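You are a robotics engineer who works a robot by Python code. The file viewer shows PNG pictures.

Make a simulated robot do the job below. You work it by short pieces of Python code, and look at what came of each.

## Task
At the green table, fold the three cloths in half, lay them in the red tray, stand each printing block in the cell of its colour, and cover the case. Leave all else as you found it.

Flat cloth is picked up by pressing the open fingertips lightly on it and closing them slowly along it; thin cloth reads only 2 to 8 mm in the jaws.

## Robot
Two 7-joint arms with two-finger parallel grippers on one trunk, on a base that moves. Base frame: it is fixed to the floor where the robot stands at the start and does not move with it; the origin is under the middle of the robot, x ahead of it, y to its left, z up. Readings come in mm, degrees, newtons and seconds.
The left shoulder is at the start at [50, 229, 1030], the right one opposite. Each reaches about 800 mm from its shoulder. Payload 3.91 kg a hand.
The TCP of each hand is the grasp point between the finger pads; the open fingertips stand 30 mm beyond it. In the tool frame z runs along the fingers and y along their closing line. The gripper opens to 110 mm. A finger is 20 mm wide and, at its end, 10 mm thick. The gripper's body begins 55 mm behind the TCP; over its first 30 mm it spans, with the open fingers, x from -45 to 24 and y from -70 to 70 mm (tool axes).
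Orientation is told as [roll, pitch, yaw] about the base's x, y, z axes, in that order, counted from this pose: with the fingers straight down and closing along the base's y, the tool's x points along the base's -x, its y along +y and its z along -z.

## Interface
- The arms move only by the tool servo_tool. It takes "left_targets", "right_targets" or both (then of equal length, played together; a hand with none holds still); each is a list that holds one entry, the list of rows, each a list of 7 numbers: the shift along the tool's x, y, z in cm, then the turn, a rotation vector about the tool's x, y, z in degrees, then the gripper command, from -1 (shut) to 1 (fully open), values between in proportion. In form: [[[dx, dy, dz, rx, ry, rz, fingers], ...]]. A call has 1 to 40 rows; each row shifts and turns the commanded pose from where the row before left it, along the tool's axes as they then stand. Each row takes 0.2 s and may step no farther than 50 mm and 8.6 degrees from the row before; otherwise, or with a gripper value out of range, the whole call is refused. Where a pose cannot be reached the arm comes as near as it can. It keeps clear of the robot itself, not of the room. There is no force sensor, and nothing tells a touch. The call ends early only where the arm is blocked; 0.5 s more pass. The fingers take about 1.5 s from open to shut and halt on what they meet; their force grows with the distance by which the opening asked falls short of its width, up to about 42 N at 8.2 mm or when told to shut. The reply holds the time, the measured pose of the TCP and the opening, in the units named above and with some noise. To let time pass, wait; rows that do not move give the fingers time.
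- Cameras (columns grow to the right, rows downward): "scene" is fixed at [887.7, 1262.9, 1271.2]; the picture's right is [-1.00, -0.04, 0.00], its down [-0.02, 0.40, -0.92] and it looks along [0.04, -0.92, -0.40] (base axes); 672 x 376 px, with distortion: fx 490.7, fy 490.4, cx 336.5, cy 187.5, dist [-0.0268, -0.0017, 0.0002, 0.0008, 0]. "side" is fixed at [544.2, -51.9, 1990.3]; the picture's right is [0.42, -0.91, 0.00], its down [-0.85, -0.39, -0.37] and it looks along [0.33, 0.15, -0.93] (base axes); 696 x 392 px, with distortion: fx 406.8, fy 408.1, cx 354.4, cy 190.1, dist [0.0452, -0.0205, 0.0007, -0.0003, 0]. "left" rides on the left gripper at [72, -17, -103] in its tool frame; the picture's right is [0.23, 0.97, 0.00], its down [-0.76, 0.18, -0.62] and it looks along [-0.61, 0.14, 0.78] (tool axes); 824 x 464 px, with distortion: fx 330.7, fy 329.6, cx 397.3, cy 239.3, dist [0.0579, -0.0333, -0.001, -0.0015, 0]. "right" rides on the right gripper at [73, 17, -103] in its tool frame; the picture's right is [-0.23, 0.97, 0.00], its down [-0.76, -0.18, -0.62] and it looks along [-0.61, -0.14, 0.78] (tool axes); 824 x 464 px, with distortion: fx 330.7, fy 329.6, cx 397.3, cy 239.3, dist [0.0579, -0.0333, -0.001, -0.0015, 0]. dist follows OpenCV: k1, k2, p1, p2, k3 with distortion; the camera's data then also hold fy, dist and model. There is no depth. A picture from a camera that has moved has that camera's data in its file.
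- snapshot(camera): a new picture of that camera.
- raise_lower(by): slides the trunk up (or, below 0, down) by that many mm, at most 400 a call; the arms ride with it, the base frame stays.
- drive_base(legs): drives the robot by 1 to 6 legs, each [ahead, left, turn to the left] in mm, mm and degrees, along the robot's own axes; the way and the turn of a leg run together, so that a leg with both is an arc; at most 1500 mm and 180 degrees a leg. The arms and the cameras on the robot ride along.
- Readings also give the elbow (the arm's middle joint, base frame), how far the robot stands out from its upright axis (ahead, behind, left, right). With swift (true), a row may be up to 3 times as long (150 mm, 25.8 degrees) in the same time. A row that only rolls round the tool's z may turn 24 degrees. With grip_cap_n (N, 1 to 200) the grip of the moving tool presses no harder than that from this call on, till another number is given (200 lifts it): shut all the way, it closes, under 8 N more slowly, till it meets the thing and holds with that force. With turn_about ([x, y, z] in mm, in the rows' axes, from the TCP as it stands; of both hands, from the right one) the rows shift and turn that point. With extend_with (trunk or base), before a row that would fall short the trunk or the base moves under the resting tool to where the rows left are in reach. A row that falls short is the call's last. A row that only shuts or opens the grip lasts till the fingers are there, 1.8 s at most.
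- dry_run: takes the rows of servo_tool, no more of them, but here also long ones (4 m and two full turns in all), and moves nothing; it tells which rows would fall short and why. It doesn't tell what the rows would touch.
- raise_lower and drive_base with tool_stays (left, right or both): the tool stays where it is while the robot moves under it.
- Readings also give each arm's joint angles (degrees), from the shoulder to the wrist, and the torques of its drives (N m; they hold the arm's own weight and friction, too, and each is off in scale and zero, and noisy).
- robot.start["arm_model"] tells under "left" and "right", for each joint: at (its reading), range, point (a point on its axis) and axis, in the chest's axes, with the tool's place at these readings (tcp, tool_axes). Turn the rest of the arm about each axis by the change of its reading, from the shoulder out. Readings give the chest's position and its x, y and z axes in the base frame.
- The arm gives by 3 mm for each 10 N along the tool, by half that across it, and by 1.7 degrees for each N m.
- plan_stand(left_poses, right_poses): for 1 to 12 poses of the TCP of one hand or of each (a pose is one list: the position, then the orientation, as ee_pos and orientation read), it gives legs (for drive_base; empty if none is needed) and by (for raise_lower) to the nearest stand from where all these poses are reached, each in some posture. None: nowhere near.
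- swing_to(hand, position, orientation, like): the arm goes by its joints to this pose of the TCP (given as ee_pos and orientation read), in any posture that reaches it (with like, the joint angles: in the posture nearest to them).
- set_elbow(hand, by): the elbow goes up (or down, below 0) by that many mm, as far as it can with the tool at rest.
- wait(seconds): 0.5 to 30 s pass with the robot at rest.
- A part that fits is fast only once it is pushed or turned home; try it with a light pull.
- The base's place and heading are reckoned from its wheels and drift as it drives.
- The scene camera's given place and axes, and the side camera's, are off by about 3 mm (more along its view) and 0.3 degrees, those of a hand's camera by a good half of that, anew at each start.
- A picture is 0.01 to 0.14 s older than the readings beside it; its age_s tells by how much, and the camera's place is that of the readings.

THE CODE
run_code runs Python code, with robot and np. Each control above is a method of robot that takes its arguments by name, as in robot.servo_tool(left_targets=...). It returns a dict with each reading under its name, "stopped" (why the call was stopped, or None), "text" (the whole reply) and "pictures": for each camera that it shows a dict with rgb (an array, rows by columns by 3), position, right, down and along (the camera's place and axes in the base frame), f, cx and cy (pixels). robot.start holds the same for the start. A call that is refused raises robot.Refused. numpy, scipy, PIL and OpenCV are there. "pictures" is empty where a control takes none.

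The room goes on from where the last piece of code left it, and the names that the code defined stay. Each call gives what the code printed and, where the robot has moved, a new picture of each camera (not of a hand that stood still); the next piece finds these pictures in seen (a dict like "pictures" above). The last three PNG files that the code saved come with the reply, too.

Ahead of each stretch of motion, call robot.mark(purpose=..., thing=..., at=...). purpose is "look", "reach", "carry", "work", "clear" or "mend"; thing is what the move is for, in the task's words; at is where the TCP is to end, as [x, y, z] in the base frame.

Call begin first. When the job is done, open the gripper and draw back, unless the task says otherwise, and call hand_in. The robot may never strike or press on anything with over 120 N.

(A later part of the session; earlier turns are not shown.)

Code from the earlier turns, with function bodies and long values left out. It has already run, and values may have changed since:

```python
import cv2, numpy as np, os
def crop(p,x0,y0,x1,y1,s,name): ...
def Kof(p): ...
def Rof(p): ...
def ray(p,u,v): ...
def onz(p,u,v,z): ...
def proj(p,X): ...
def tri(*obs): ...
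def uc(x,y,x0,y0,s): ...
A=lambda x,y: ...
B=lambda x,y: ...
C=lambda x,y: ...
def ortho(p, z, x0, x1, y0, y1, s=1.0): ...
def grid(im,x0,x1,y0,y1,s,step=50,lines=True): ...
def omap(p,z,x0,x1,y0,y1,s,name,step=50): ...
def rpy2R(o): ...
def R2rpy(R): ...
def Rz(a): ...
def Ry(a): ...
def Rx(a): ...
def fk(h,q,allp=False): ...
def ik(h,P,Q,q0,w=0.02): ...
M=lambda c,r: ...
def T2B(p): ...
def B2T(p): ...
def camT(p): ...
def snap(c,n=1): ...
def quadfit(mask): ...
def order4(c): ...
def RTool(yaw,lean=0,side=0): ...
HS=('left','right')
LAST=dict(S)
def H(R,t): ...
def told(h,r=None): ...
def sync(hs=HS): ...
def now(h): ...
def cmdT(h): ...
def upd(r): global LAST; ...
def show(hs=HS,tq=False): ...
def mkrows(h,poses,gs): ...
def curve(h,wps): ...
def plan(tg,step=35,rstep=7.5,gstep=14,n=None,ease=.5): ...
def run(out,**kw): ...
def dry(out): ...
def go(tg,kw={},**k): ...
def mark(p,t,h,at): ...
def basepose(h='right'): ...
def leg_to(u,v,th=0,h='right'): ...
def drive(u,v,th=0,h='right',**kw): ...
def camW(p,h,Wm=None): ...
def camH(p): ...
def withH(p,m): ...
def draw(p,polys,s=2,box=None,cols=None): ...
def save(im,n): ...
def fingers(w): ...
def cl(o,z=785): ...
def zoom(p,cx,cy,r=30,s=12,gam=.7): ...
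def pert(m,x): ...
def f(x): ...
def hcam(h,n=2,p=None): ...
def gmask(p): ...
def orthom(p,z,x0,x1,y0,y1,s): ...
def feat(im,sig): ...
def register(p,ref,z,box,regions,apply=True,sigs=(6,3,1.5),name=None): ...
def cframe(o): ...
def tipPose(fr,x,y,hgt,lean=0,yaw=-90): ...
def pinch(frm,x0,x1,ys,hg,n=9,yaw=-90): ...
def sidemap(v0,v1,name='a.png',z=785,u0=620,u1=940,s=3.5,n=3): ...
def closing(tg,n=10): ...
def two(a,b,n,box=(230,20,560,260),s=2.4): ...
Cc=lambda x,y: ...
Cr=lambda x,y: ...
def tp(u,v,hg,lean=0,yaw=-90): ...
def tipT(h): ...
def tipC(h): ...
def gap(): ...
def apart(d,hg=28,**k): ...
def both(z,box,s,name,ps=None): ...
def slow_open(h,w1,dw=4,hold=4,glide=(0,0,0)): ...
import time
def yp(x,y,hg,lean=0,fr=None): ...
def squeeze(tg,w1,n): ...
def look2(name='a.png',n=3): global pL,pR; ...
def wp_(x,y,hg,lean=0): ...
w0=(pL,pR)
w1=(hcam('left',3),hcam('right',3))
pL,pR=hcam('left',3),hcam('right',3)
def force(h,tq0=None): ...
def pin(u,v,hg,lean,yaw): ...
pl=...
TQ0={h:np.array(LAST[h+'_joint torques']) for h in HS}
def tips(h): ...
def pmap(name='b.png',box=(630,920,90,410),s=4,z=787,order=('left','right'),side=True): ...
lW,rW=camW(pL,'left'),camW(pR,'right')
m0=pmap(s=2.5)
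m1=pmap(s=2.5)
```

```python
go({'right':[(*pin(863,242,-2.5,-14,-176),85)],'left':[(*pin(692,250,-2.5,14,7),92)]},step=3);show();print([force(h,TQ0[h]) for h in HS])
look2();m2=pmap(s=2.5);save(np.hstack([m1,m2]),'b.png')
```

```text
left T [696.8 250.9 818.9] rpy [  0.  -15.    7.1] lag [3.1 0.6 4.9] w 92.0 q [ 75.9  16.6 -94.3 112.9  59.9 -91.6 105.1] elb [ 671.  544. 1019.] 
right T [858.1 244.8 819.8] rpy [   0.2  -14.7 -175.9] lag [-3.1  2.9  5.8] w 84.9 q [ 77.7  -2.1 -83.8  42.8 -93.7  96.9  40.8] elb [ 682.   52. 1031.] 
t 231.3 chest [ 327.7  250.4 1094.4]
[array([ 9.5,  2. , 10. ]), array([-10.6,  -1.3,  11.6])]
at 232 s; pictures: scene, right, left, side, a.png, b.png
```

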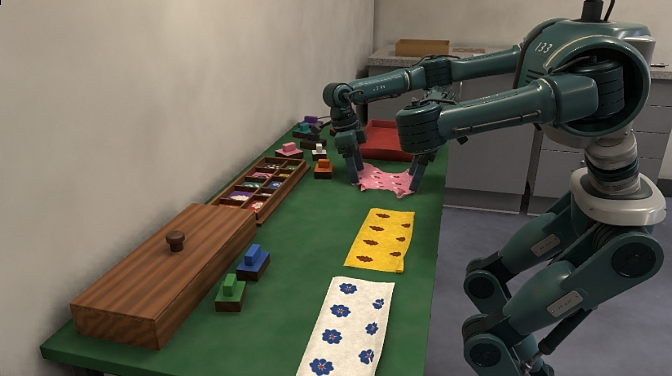

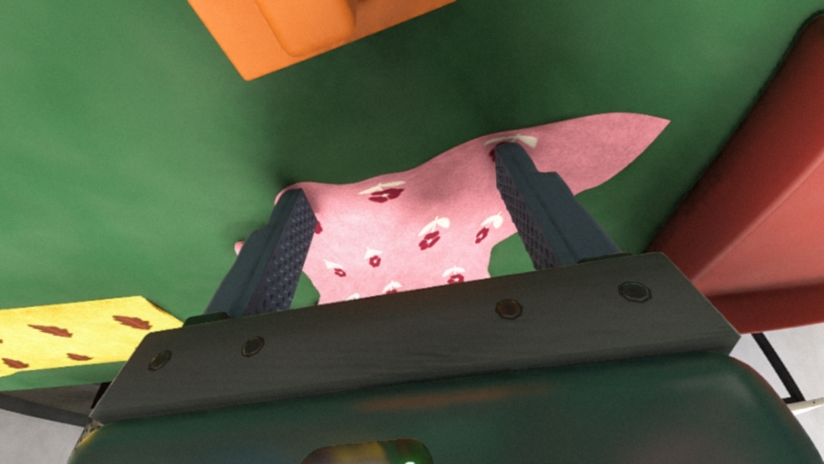

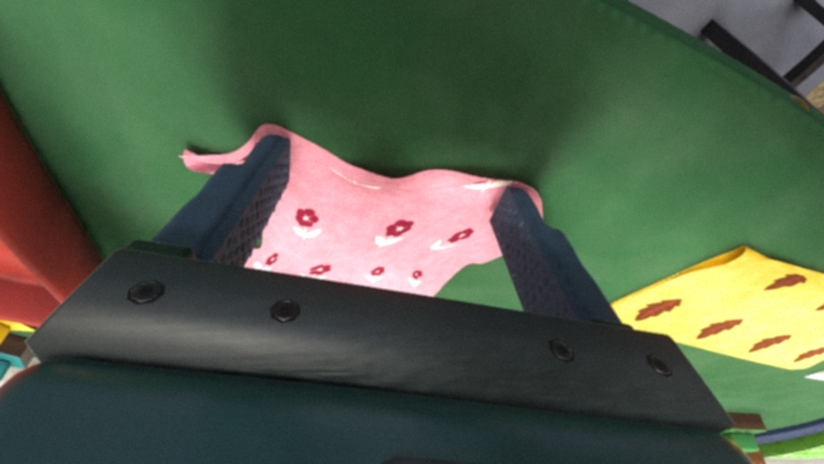

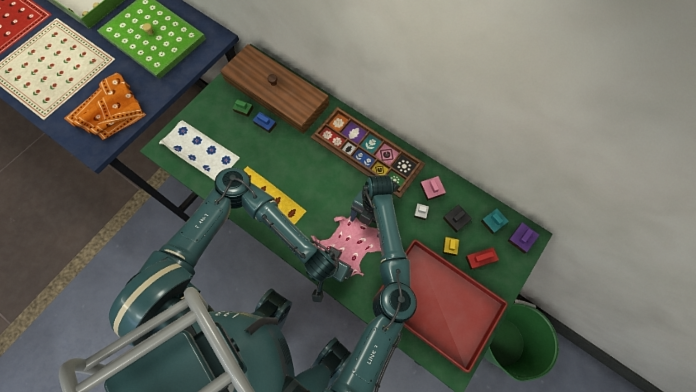

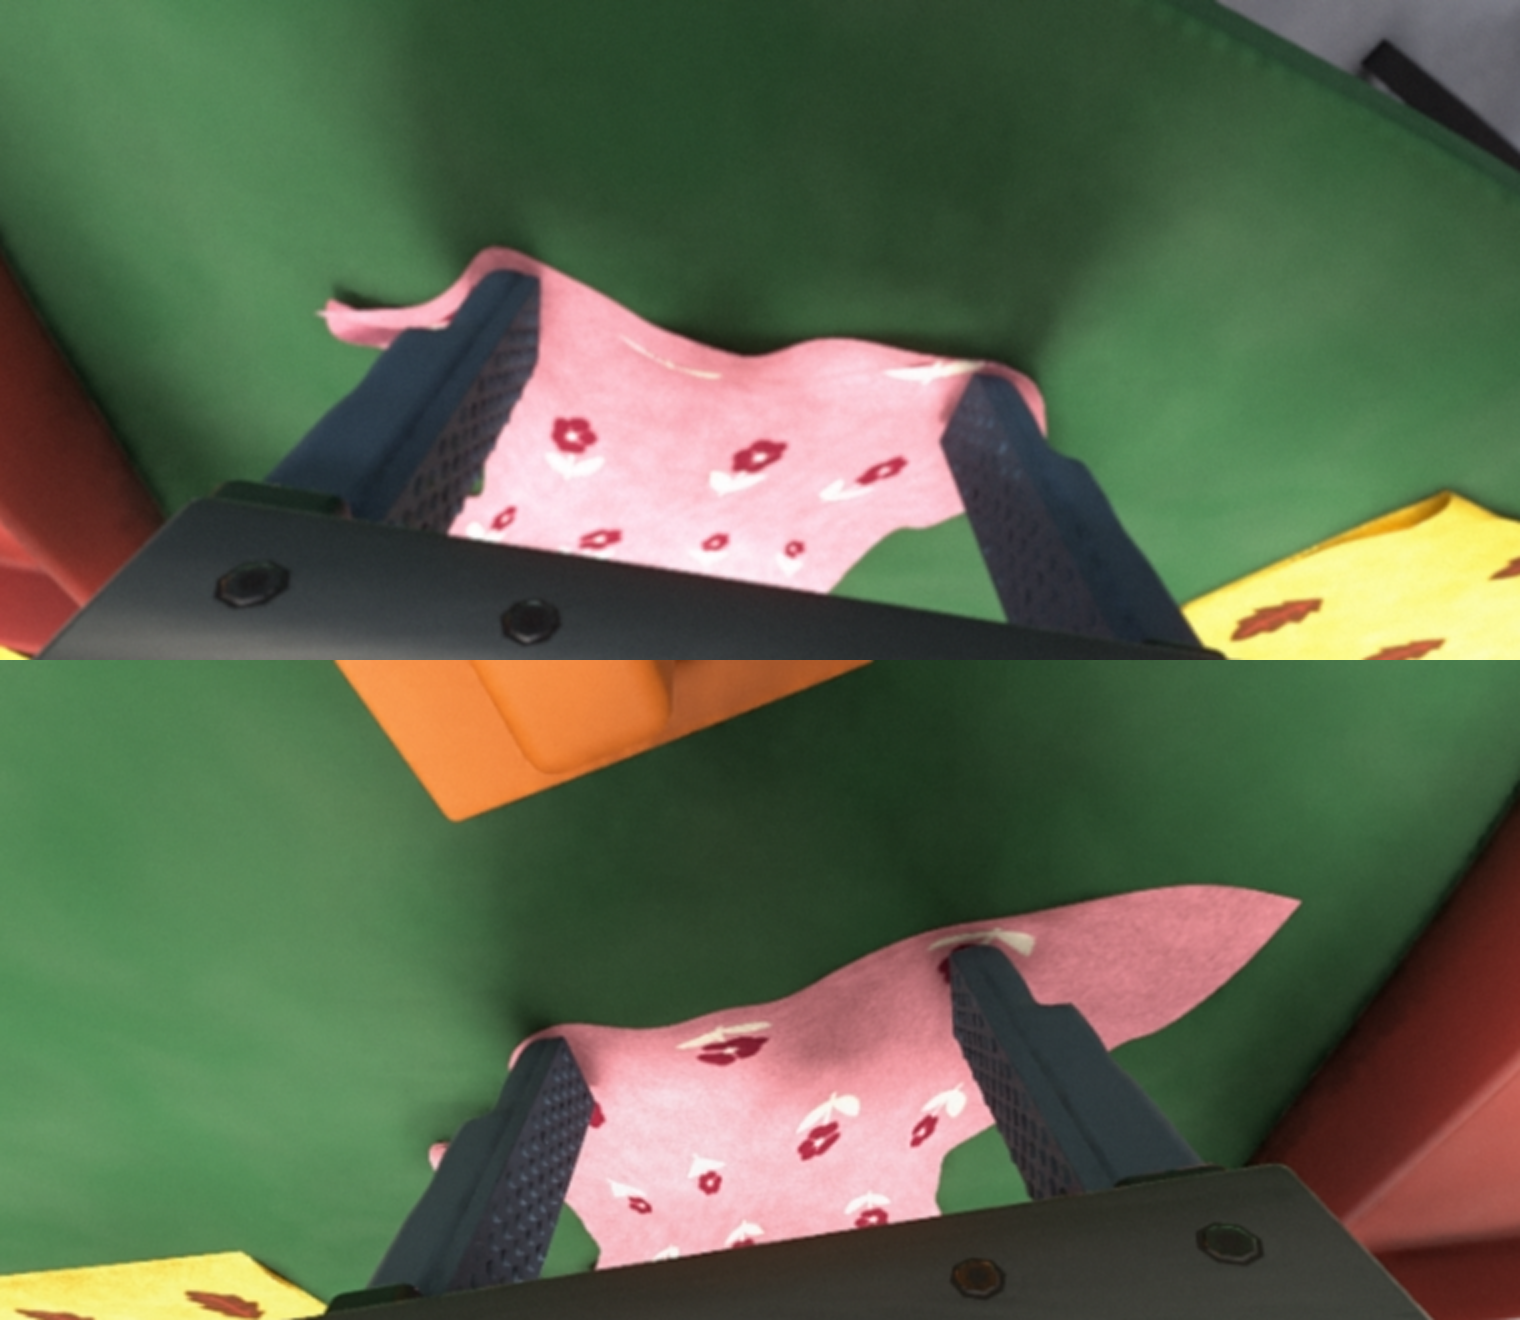

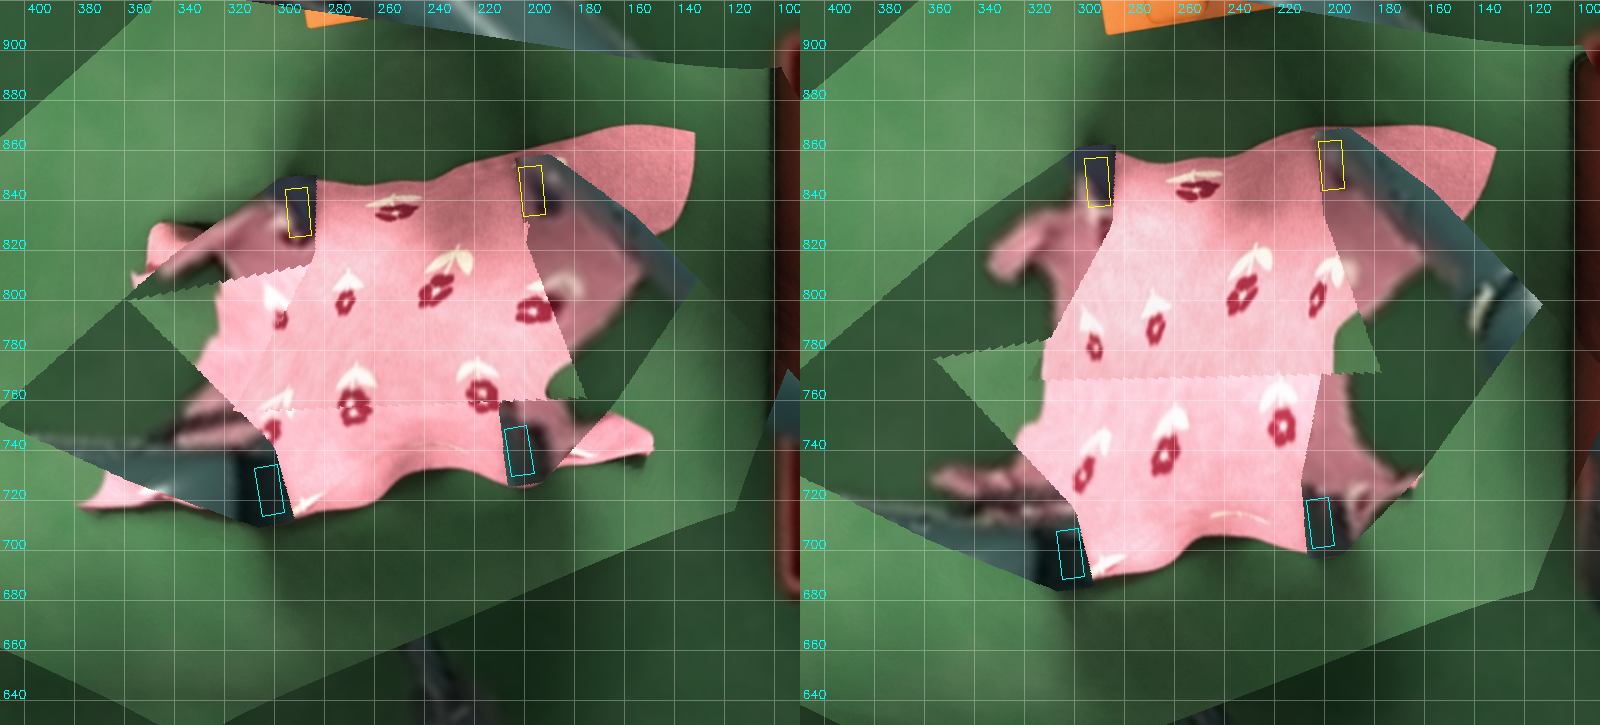

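```python
go({'right':[(*pin(878,243,-3,-14,-177),110)],'left':[(*pin(668,251,-3,14,5),110)]},step=2.2,ease=0);show();print([force(h,TQ0[h]) for h in HS])
look2();m3=pmap(s=2.5);save(np.hstack([m2,m3]),'b.png')
```

```text
left T [672.6 251.4 818.6] rpy [  0.2 -14.9   4.3] lag [2.9 0.3 5.1] w 109.7 q [ 75.3  16.4 -95.  117.2  59.1 -92.9 106.5] elb [ 671.  544. 1016.] 
right T [872.2 246.4 819.6] rpy [   0.7  -14.3 -177.4] lag [-4.1  3.5  6.1] w 109.2 q [ 78.5  -6.  -84.   34.2 -94.1  96.4  37.6] elb [ 679.   73. 1035.] 
t 234.5 chest [ 327.8  250.5 1094.4]
[array([ 9.2,  1.3, 12.8]), array([-10.3,   3.6,  11.8])]
at 235 s; pictures: scene, right, left, side, a.png, b.png
```

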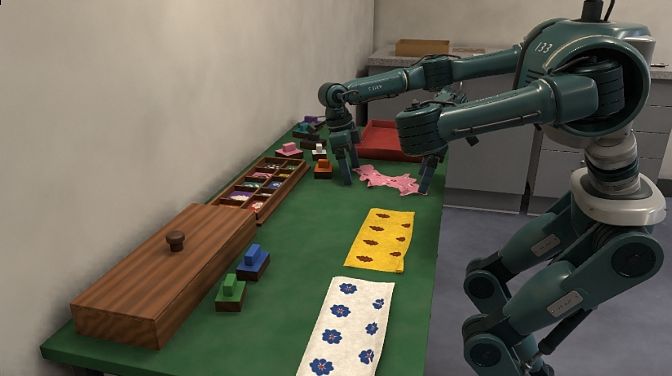

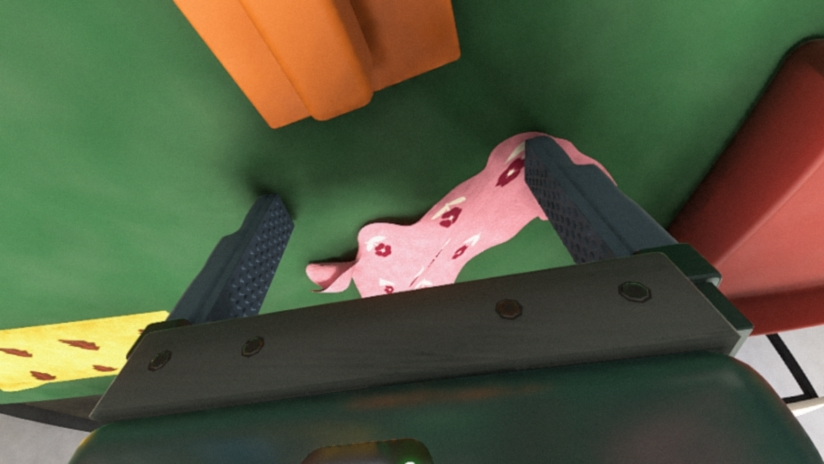

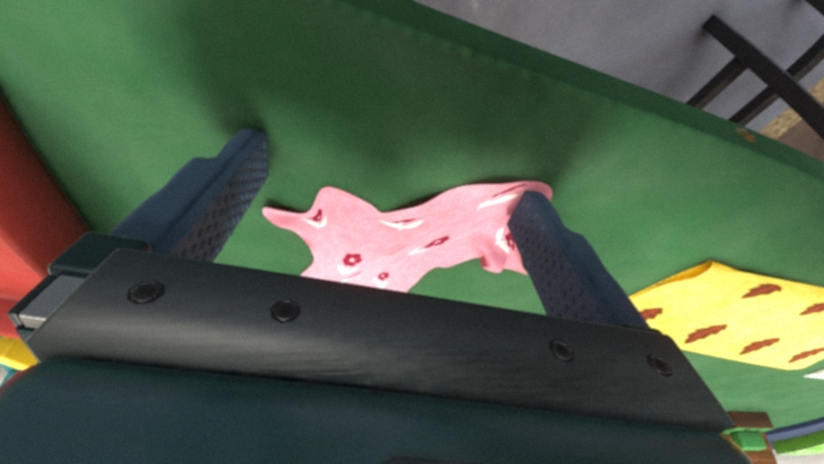

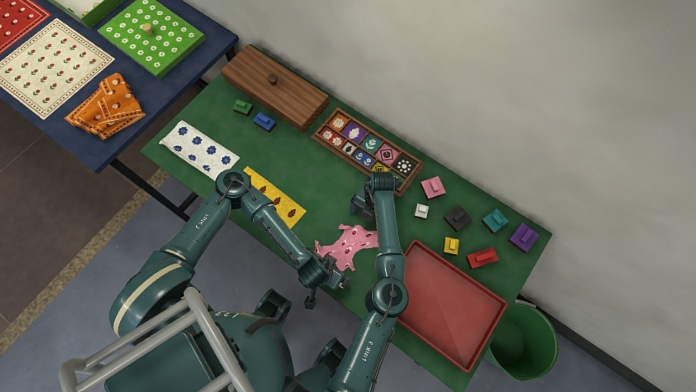

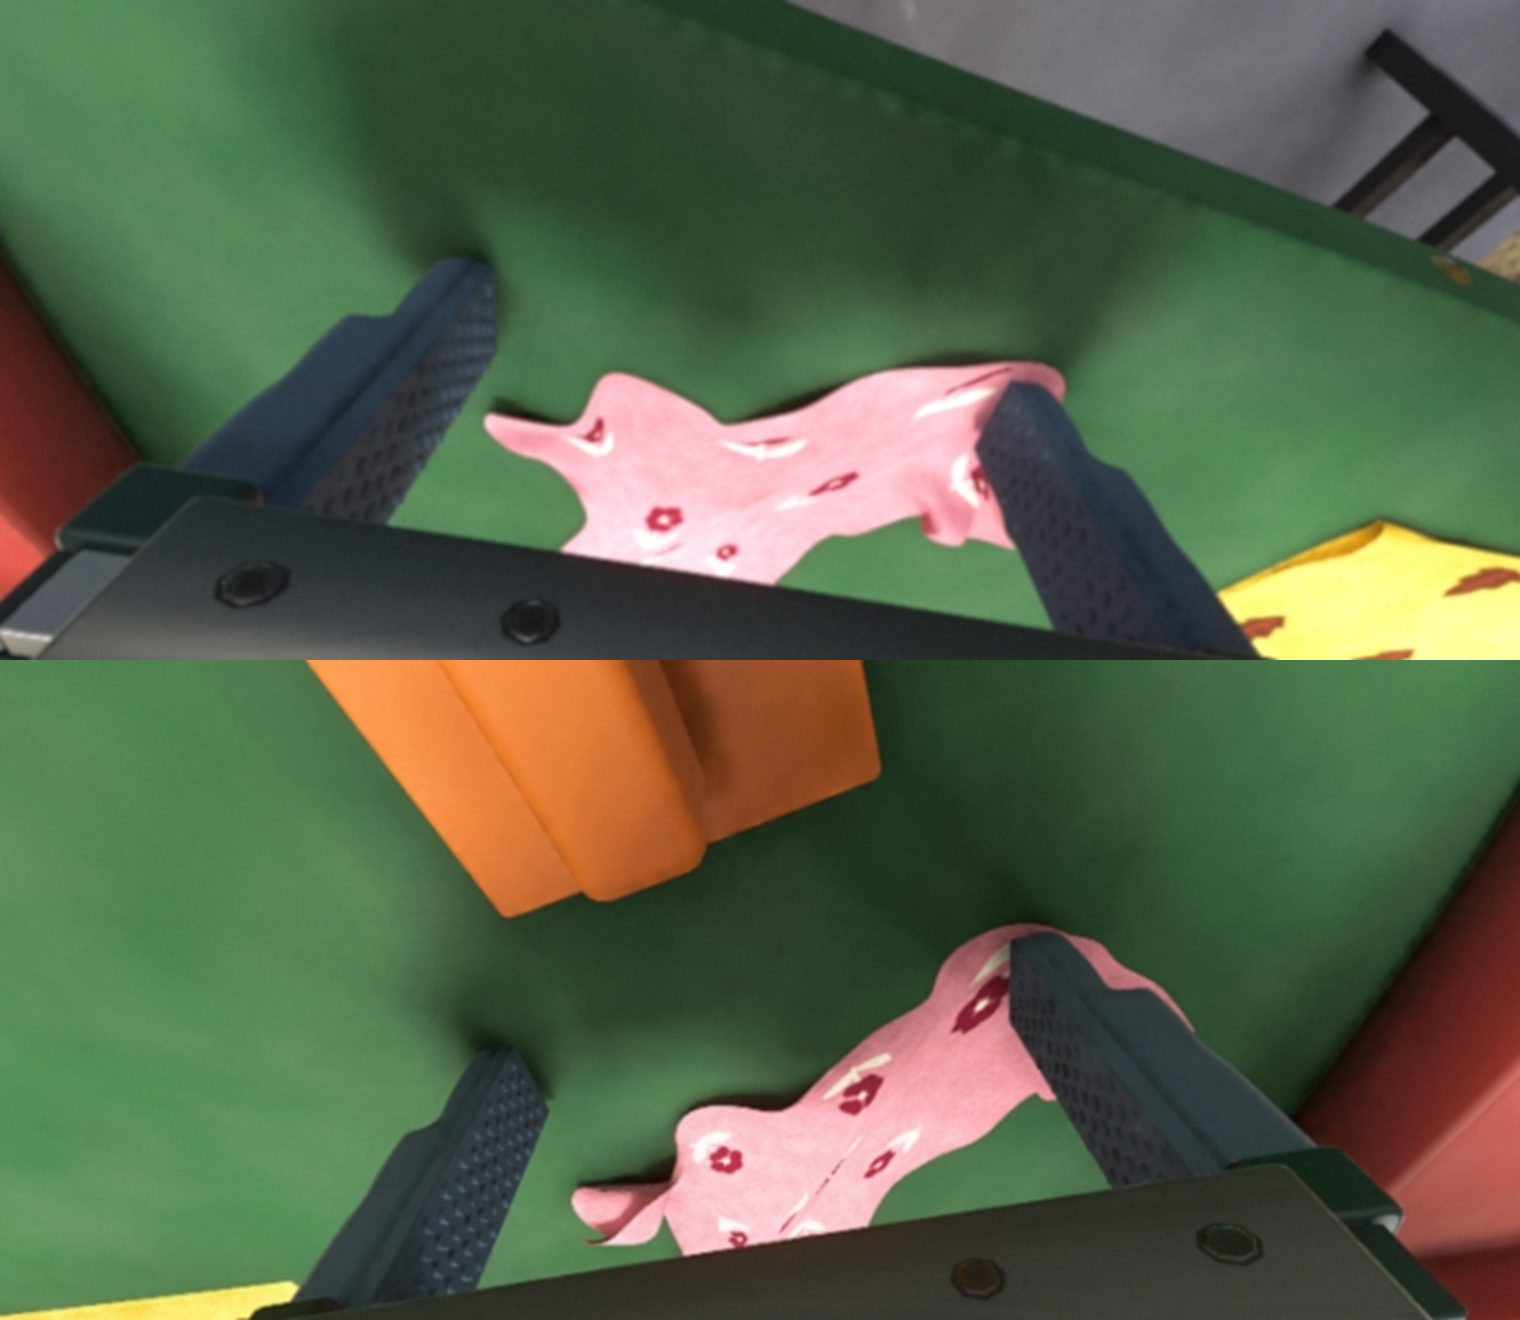

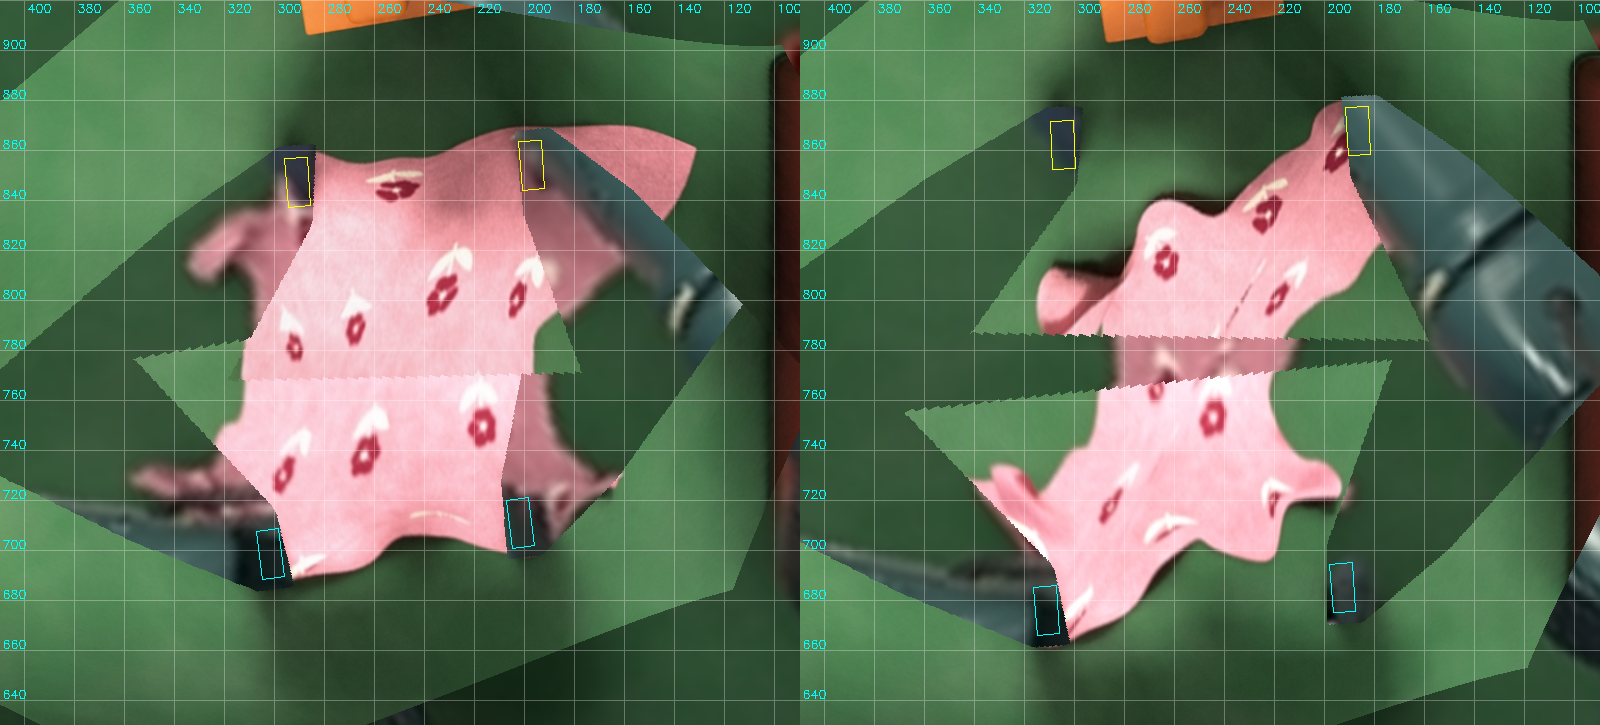

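```python
def hp(I):
    g=cv2.cvtColor(I,cv2.COLOR_RGB2GRAY).astype(np.float32);a=cv2.GaussianBlur(g,(0,0),1.0)-cv2.GaussianBlur(g,(0,0),7)
    return a/(np.sqrt(cv2.GaussianBlur(a*a,(0,0),8))+.5)
outs=[]
for k,h,box in ((1,'right',(690,880,700,830)),(0,'left',(690,880,850,965))):
    # pictures were taken before the last drive: use the told frame through the W of that time (unchanged since)
    A=hp(ortho(camW(w0[k],h),786,*box,3));B=hp(ortho(camW(w1[k],h),786,*box,3))
    ds=np.arange(-54,55);best=np.full(A.shape,-9.);du=np.zeros(A.shape);dv=du.copy()
    for dy in ds:
        for dx in range(-6,7,1):
            c=cv2.GaussianBlur(A*np.roll(B,(-dy,-dx),(0,1)),(0,0),sigmaX=14,sigmaY=4);m=c>best;best[m]=c[m];du[m]=-dy/3;dv[m]=-dx/3
    col=cv2.applyColorMap(np.uint8((du+18)/36*255),cv2.COLORMAP_JET)[...,::-1]*(best>.3)[...,None]
    outs+= [grid(col.astype(np.uint8),*box,3,20),grid(ortho(camW(w0[k],h),786,*box,3),*box,3,20)]
    for v in ((790,770) if k else (950,900)):
        j=int((box[3]-v)*3);print(h,v,[(u,round(float(du[int((box[1]-u)*3),j]),1)) for u in range(720,856,4) if best[int((box[1]-u)*3),j]>.3])
save(np.hstack(outs),'a.png')
```

```text
right 790 [(720, 12.3), (724, 12.0), (728, 11.7), (736, 11.3), (740, 11.0), (744, 10.3), (748, 10.3), (752, 10.3), (756, 9.3), (760, -7.7), (764, 4.3), (776, -14.0), (780, -2.0), (784, -2.3), (788, -2.3), (792, -2.7), (796, -3.0), (800, -3.3), (804, -3.7), (808, -6.0), (812, -10.0), (816, -4.7), (820, -18.0), (824, -13.3), (828, -13.7), (836, -13.3), (840, -13.0), (844, -13.0), (848, -13.3), (852, -13.3)]
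right 770 [(720, 13.0), (724, 12.7), (728, 12.7), (732, 12.7), (736, 12.3), (740, 12.0), (744, 11.7), (748, 11.7), (752, 11.3), (756, 13.7), (760, -1.3), (764, 16.0), (768, 11.7), (772, 9.0), (776, -1.3), (780, -1.3), (784, -1.3), (788, -1.3), (792, 4.3), (800, -3.7), (804, -5.0), (808, -6.7), (812, -8.3), (816, -3.3), (820, -12.0), (824, -13.3), (828, -14.0), (832, -14.0), (840, -13.3), (844, -13.3), (848, -13.7), (852, -13.3)]
left 950 [(720, 13.0), (724, 13.0), (728, 12.7), (732, -11.3), (768, -1.7), (772, -2.0), (776, -2.0), (780, -2.0), (784, -2.3), (788, -3.0), (792, -4.3), (796, -5.3), (800, -6.3), (812, -11.0), (816, -12.0), (820, -12.3), (824, -12.3), (828, -12.0), (832, -12.0), (836, -12.0), (840, -12.3), (844, -12.3), (848, -12.3)]
left 900 [(720, -7.3), (724, -14.3), (740, 6.3), (744, 0.7), (748, 18.0), (752, 16.3), (772, -5.0), (776, 15.7), (792, -3.0), (796, -4.0), (800, -5.0), (804, -7.3), (808, -7.7), (812, -8.3), (816, -0.7), (828, 11.0), (836, -1.0), (840, -1.7), (844, -1.7), (848, -8.7)]
at 235 s; pictures: a.png
```

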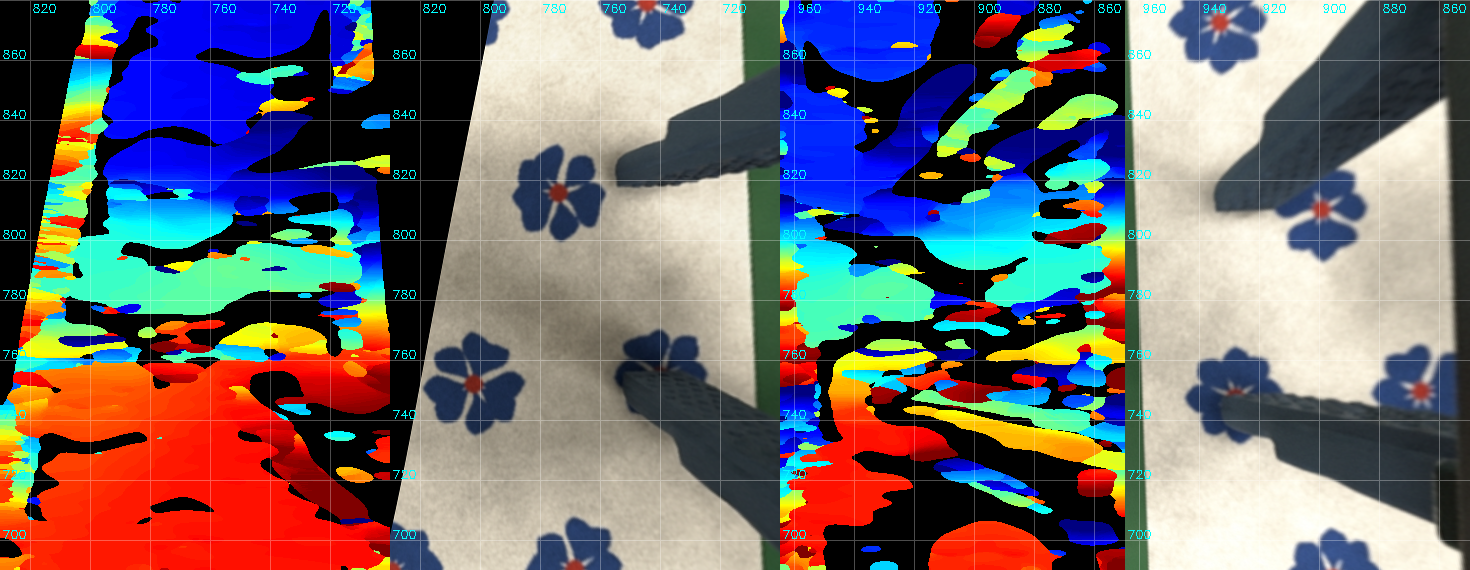

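```python
go({'right':[(*pin(874,246,4,-14,-177),109),(*pin(850,225,85,-5,-177),60)],'left':[(*pin(671,251,4,14,5),109),(*pin(690,280,85,5,0),60)]},step=18);show()
look2();pmap(s=4,side=True);crop(snap('scene',6),320,120,450,230,8,'c.png')
```

```text
left T [693.  281.1 901. ] rpy [ 0.  -5.1  0.2] lag [-0.   1.1  0.2] w 59.6 q [ 83.1  23.4 -83.3 115.7  80.8 -96.5  92.1] elb [ 669.  580. 1059.] 
right T [846.7 225.2 900.9] rpy [   0.    -4.8 -177. ] lag [-0.3  0.4  0.2] w 60.0 q [ 84.3  10.6 -81.   69.2 -94.1  98.2  55.2] elb [ 686.  -16. 1065.] 
t 236.9 chest [ 328.9  250.3 1091.9]
at 237 s; pictures: scene, right, left, side, a.png, b.png, c.png
```

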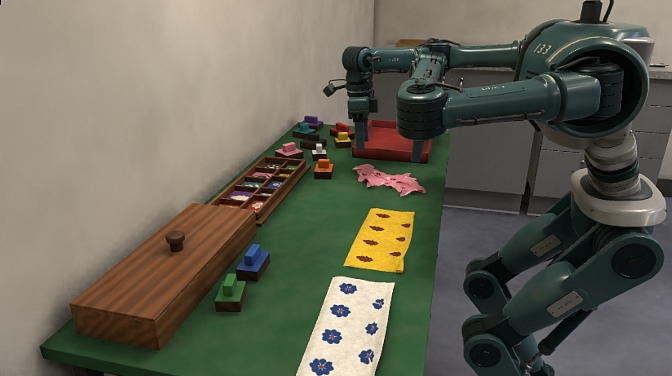

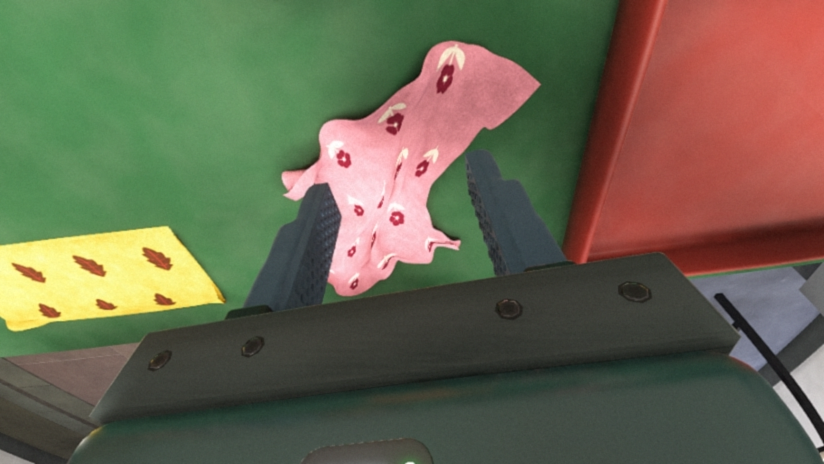

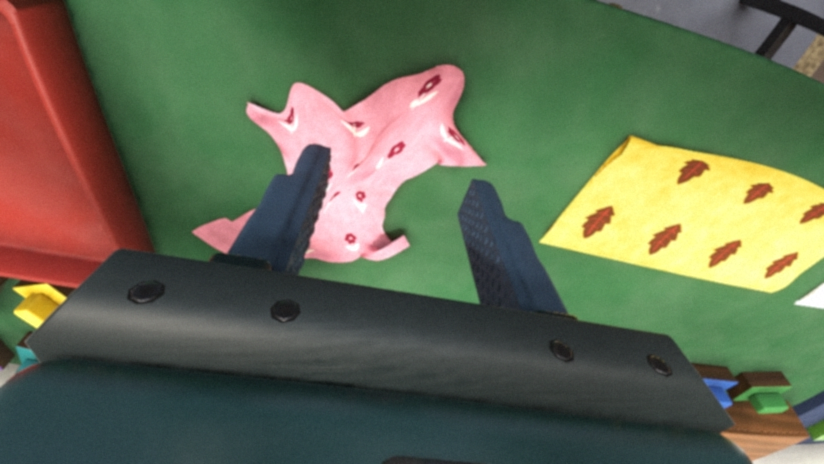

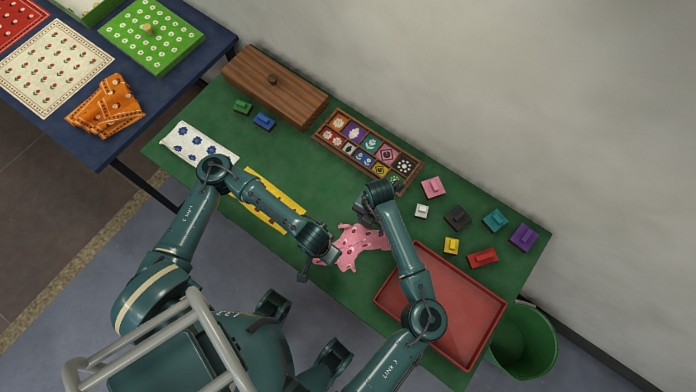

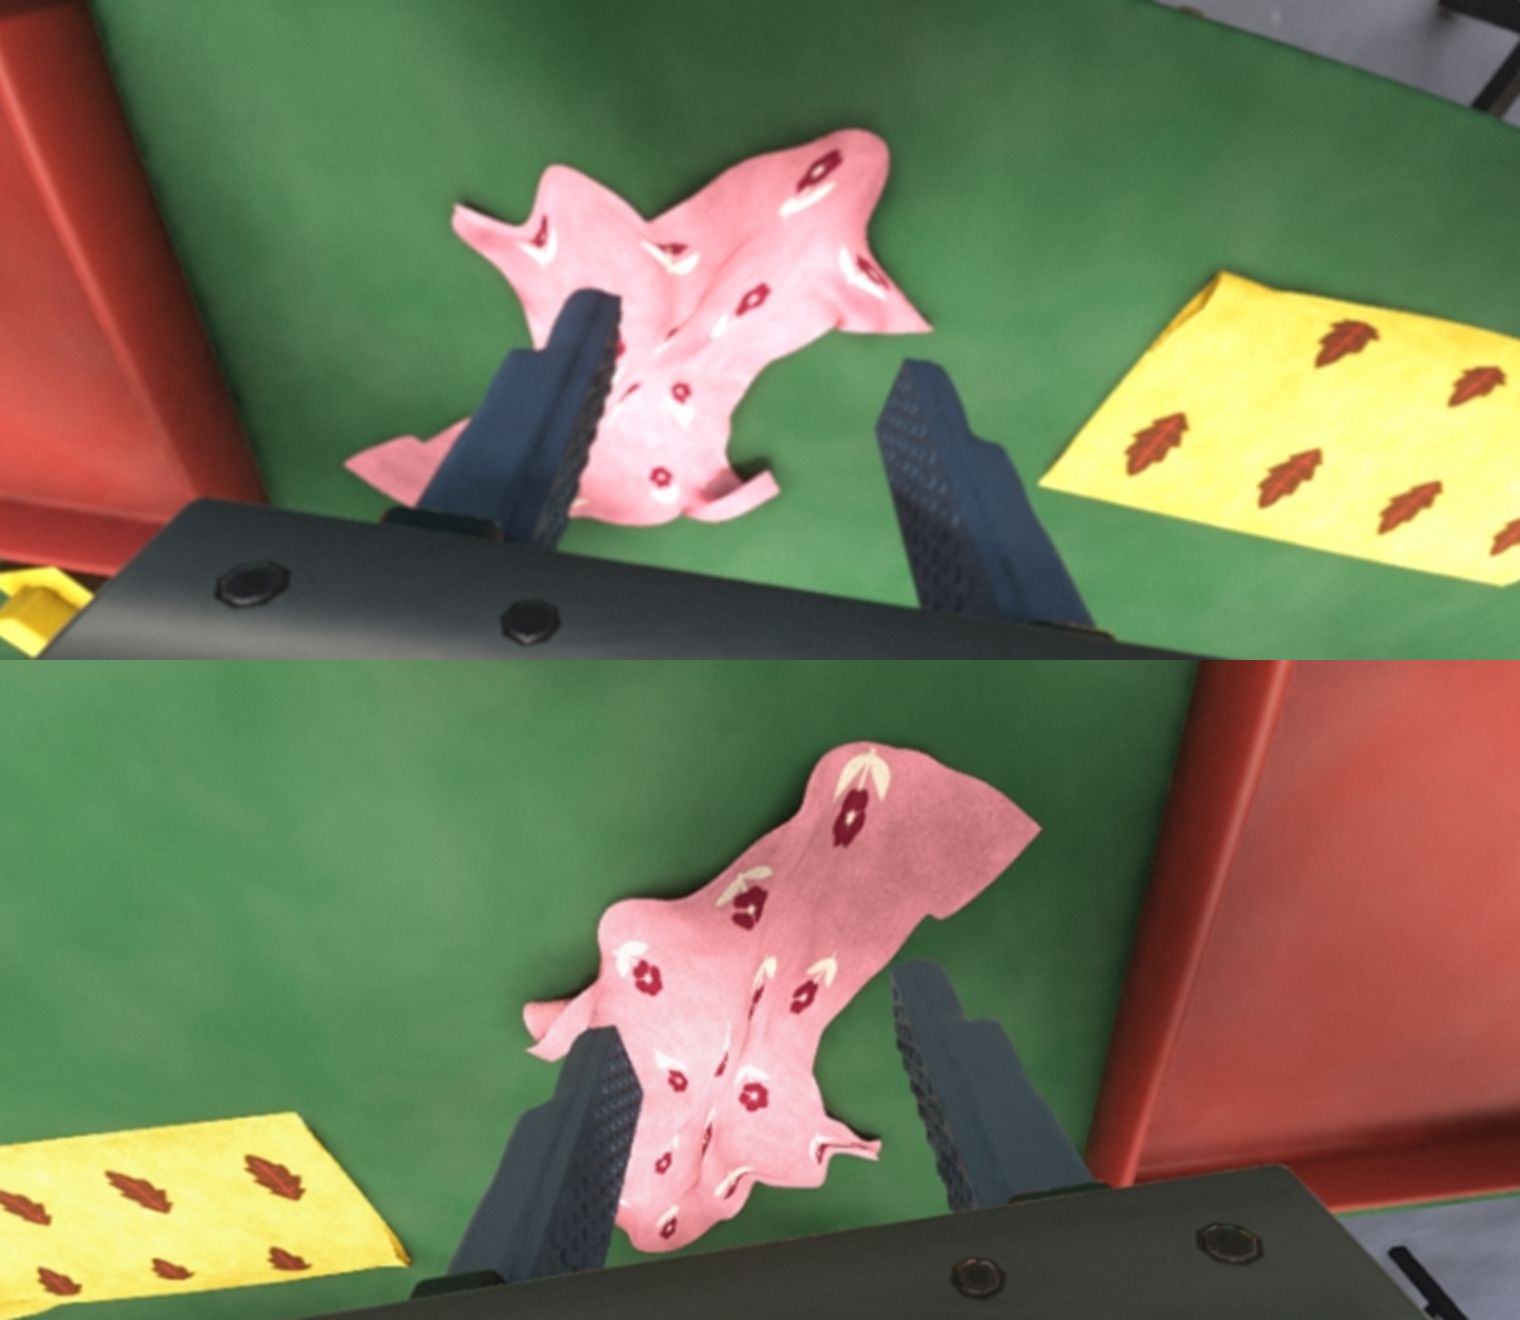

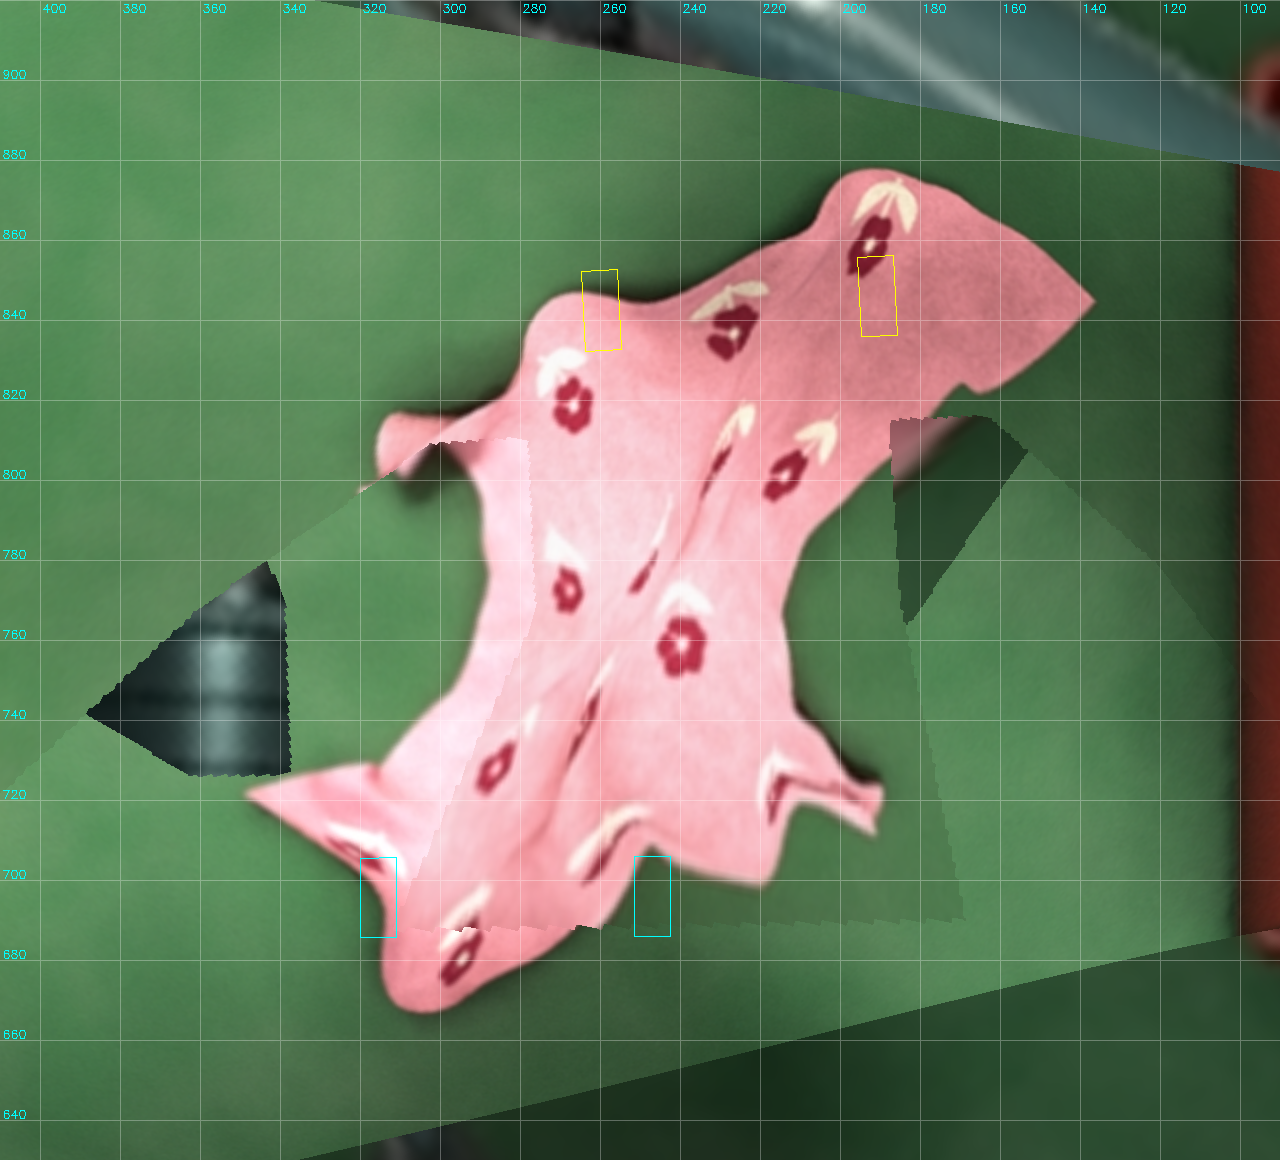

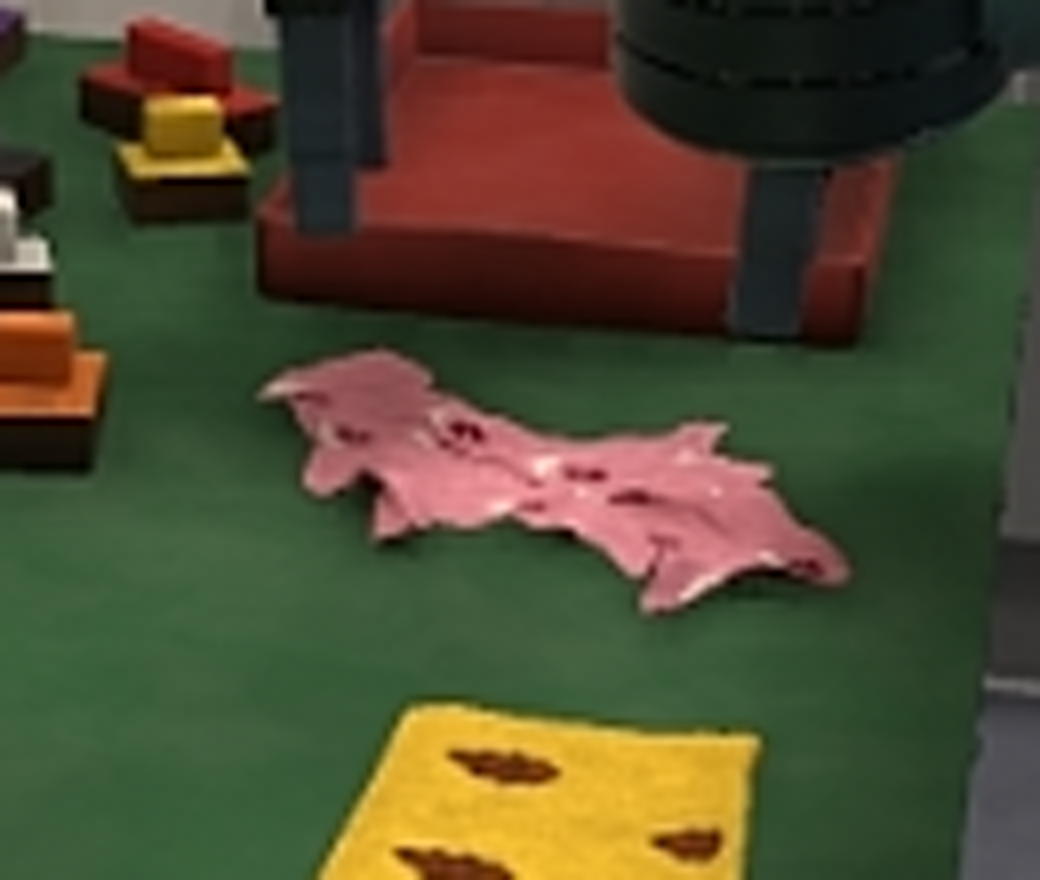

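```python
a0,b0=hcam('left',8),hcam('right',8);t0=time.time()
upd(robot.wait(seconds=30));upd(robot.wait(seconds=30));print('wall',time.time()-t0)
a1,b1=hcam('left',8),hcam('right',8)
def flowshow(p,q,box):
    x0,y0,x1,y1=box;g=[cv2.cvtColor(cv2.resize(r['rgb'][y0:y1,x0:x1],None,fx=2,fy=2,interpolation=cv2.INTER_CUBIC),cv2.COLOR_RGB2GRAY) for r in (p,q)]
    f=cv2.calcOpticalFlowFarneback(g[0],g[1],None,.5,2,25,5,7,1.5,0)/2
    im=cv2.resize(p['rgb'][y0:y1,x0:x1],None,fx=2,fy=2,interpolation=cv2.INTER_CUBIC).copy();gr=cv2.GaussianBlur(np.abs(cv2.Laplacian(cv2.GaussianBlur(g[0],(0,0),2).astype(np.float32),-1)),(0,0),5)
    for y in range(8,im.shape[0],16):
        for x in range(8,im.shape[1],16):
            if gr[y,x]>.35: cv2.line(im,(x,y),(int(x+f[y,x,0]*30),int(y+f[y,x,1]*30)),(0,0,255),1)
    return im
save(np.vstack([flowshow(a0,a1,(120,20,760,320)),flowshow(b0,b1,(60,20,700,320))]),'a.png')
```

```text
wall 37.62033653259277
at 297 s; pictures: scene, side, a.png
```

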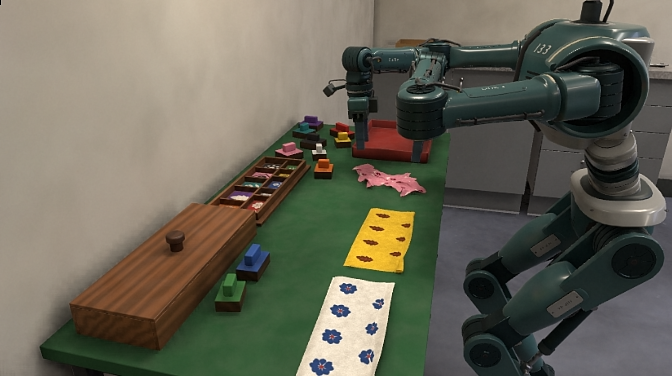

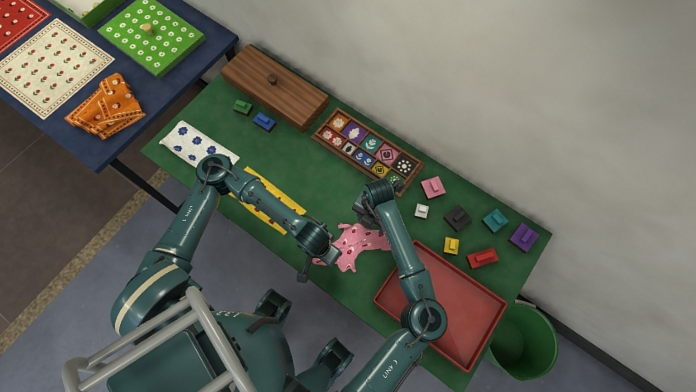

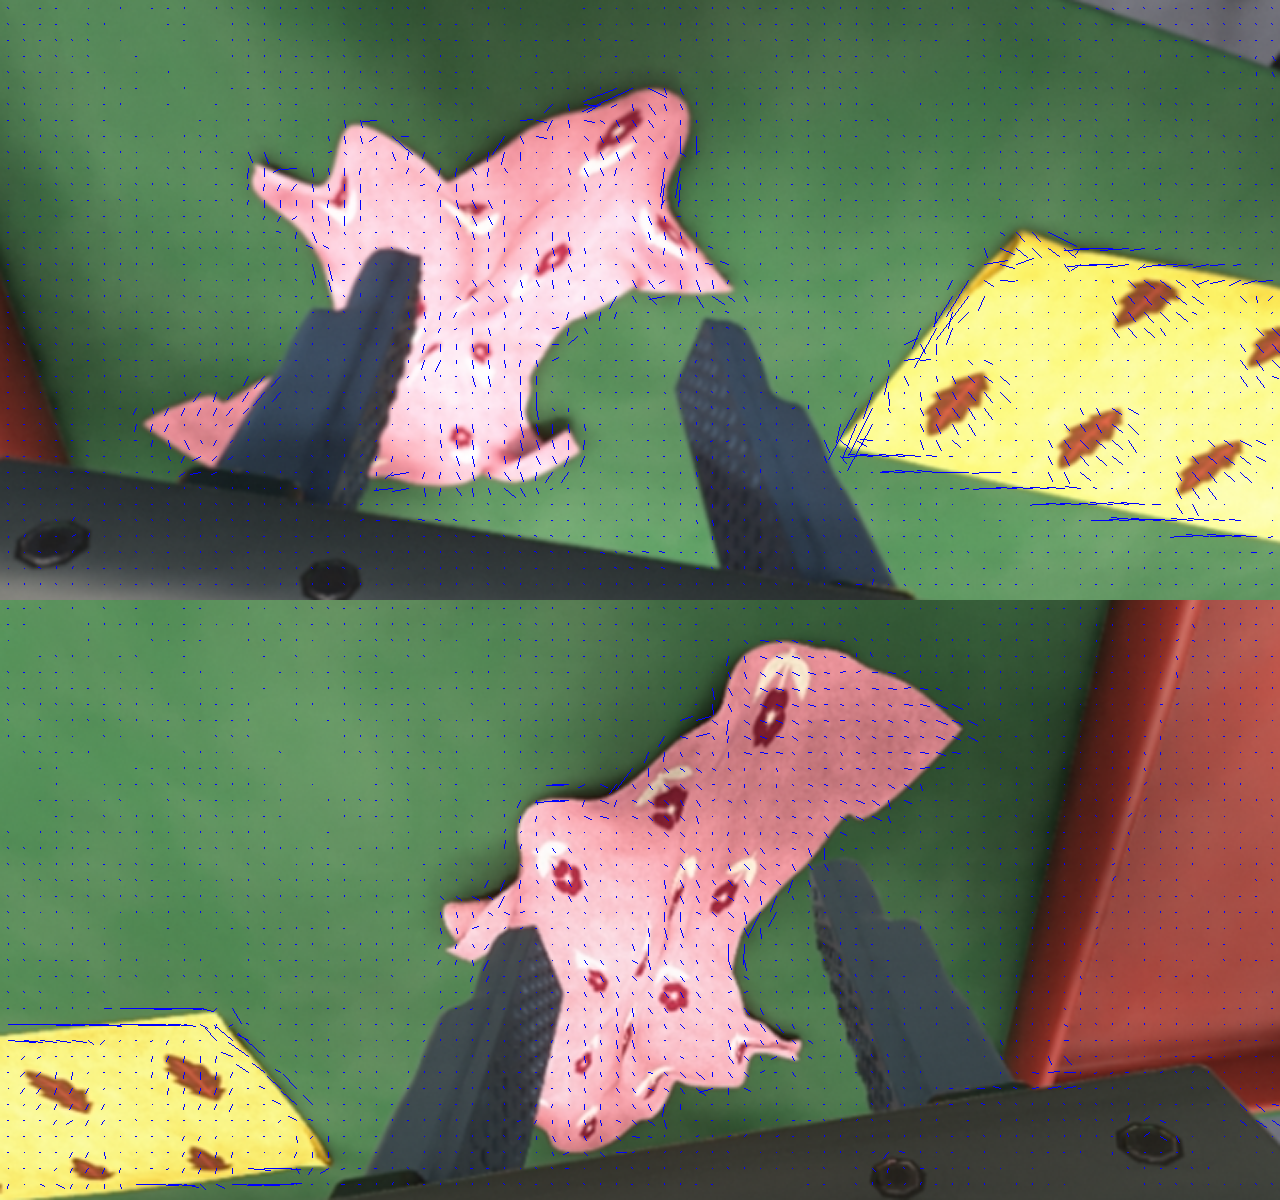

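```python
lW,rW=camW(a1,'left'),camW(b1,'right');sT=camT(snap('scene',8))
print('FR',tri((lW,*uc(455,207,20,0,2)),(rW,*uc(878,497,20,0,2))),tri((lW,*uc(541,233,20,0,2)),(rW,*uc(822,492,20,0,2))))
print('FL',tri((lW,*uc(933,328,20,0,2)),(sT,*uc(645,608,320,120,8))))
print('NL',tri((lW,*uc(778,490,20,0,2)),(rW,*uc(530,389,20,0,2))))
print('NR',tri((lW,*uc(345,463,20,0,2)),(rW,*uc(1041,168,20,0,2))))
crop(a1,220,50,510,200,5,'a.png');crop(b1,310,190,490,310,7,'b.png');crop(sT,345,155,435,205,15,'c.png')
```

```text
FR (array([716. , 190.8, 790. ]), [0.5, 0.5]) (array([719.8, 214.9, 785.8]), [0.4, 0.4])
FL (array([722. , 347.2, 790.5]), [2.9, 2.9])
NL (array([802.9, 314.3, 795.4]), [0.2, 0.2])
NR (array([843.7, 135.2, 784.3]), [0.3, 0.3])
at 297 s; pictures: a.png, b.png, c.png
```

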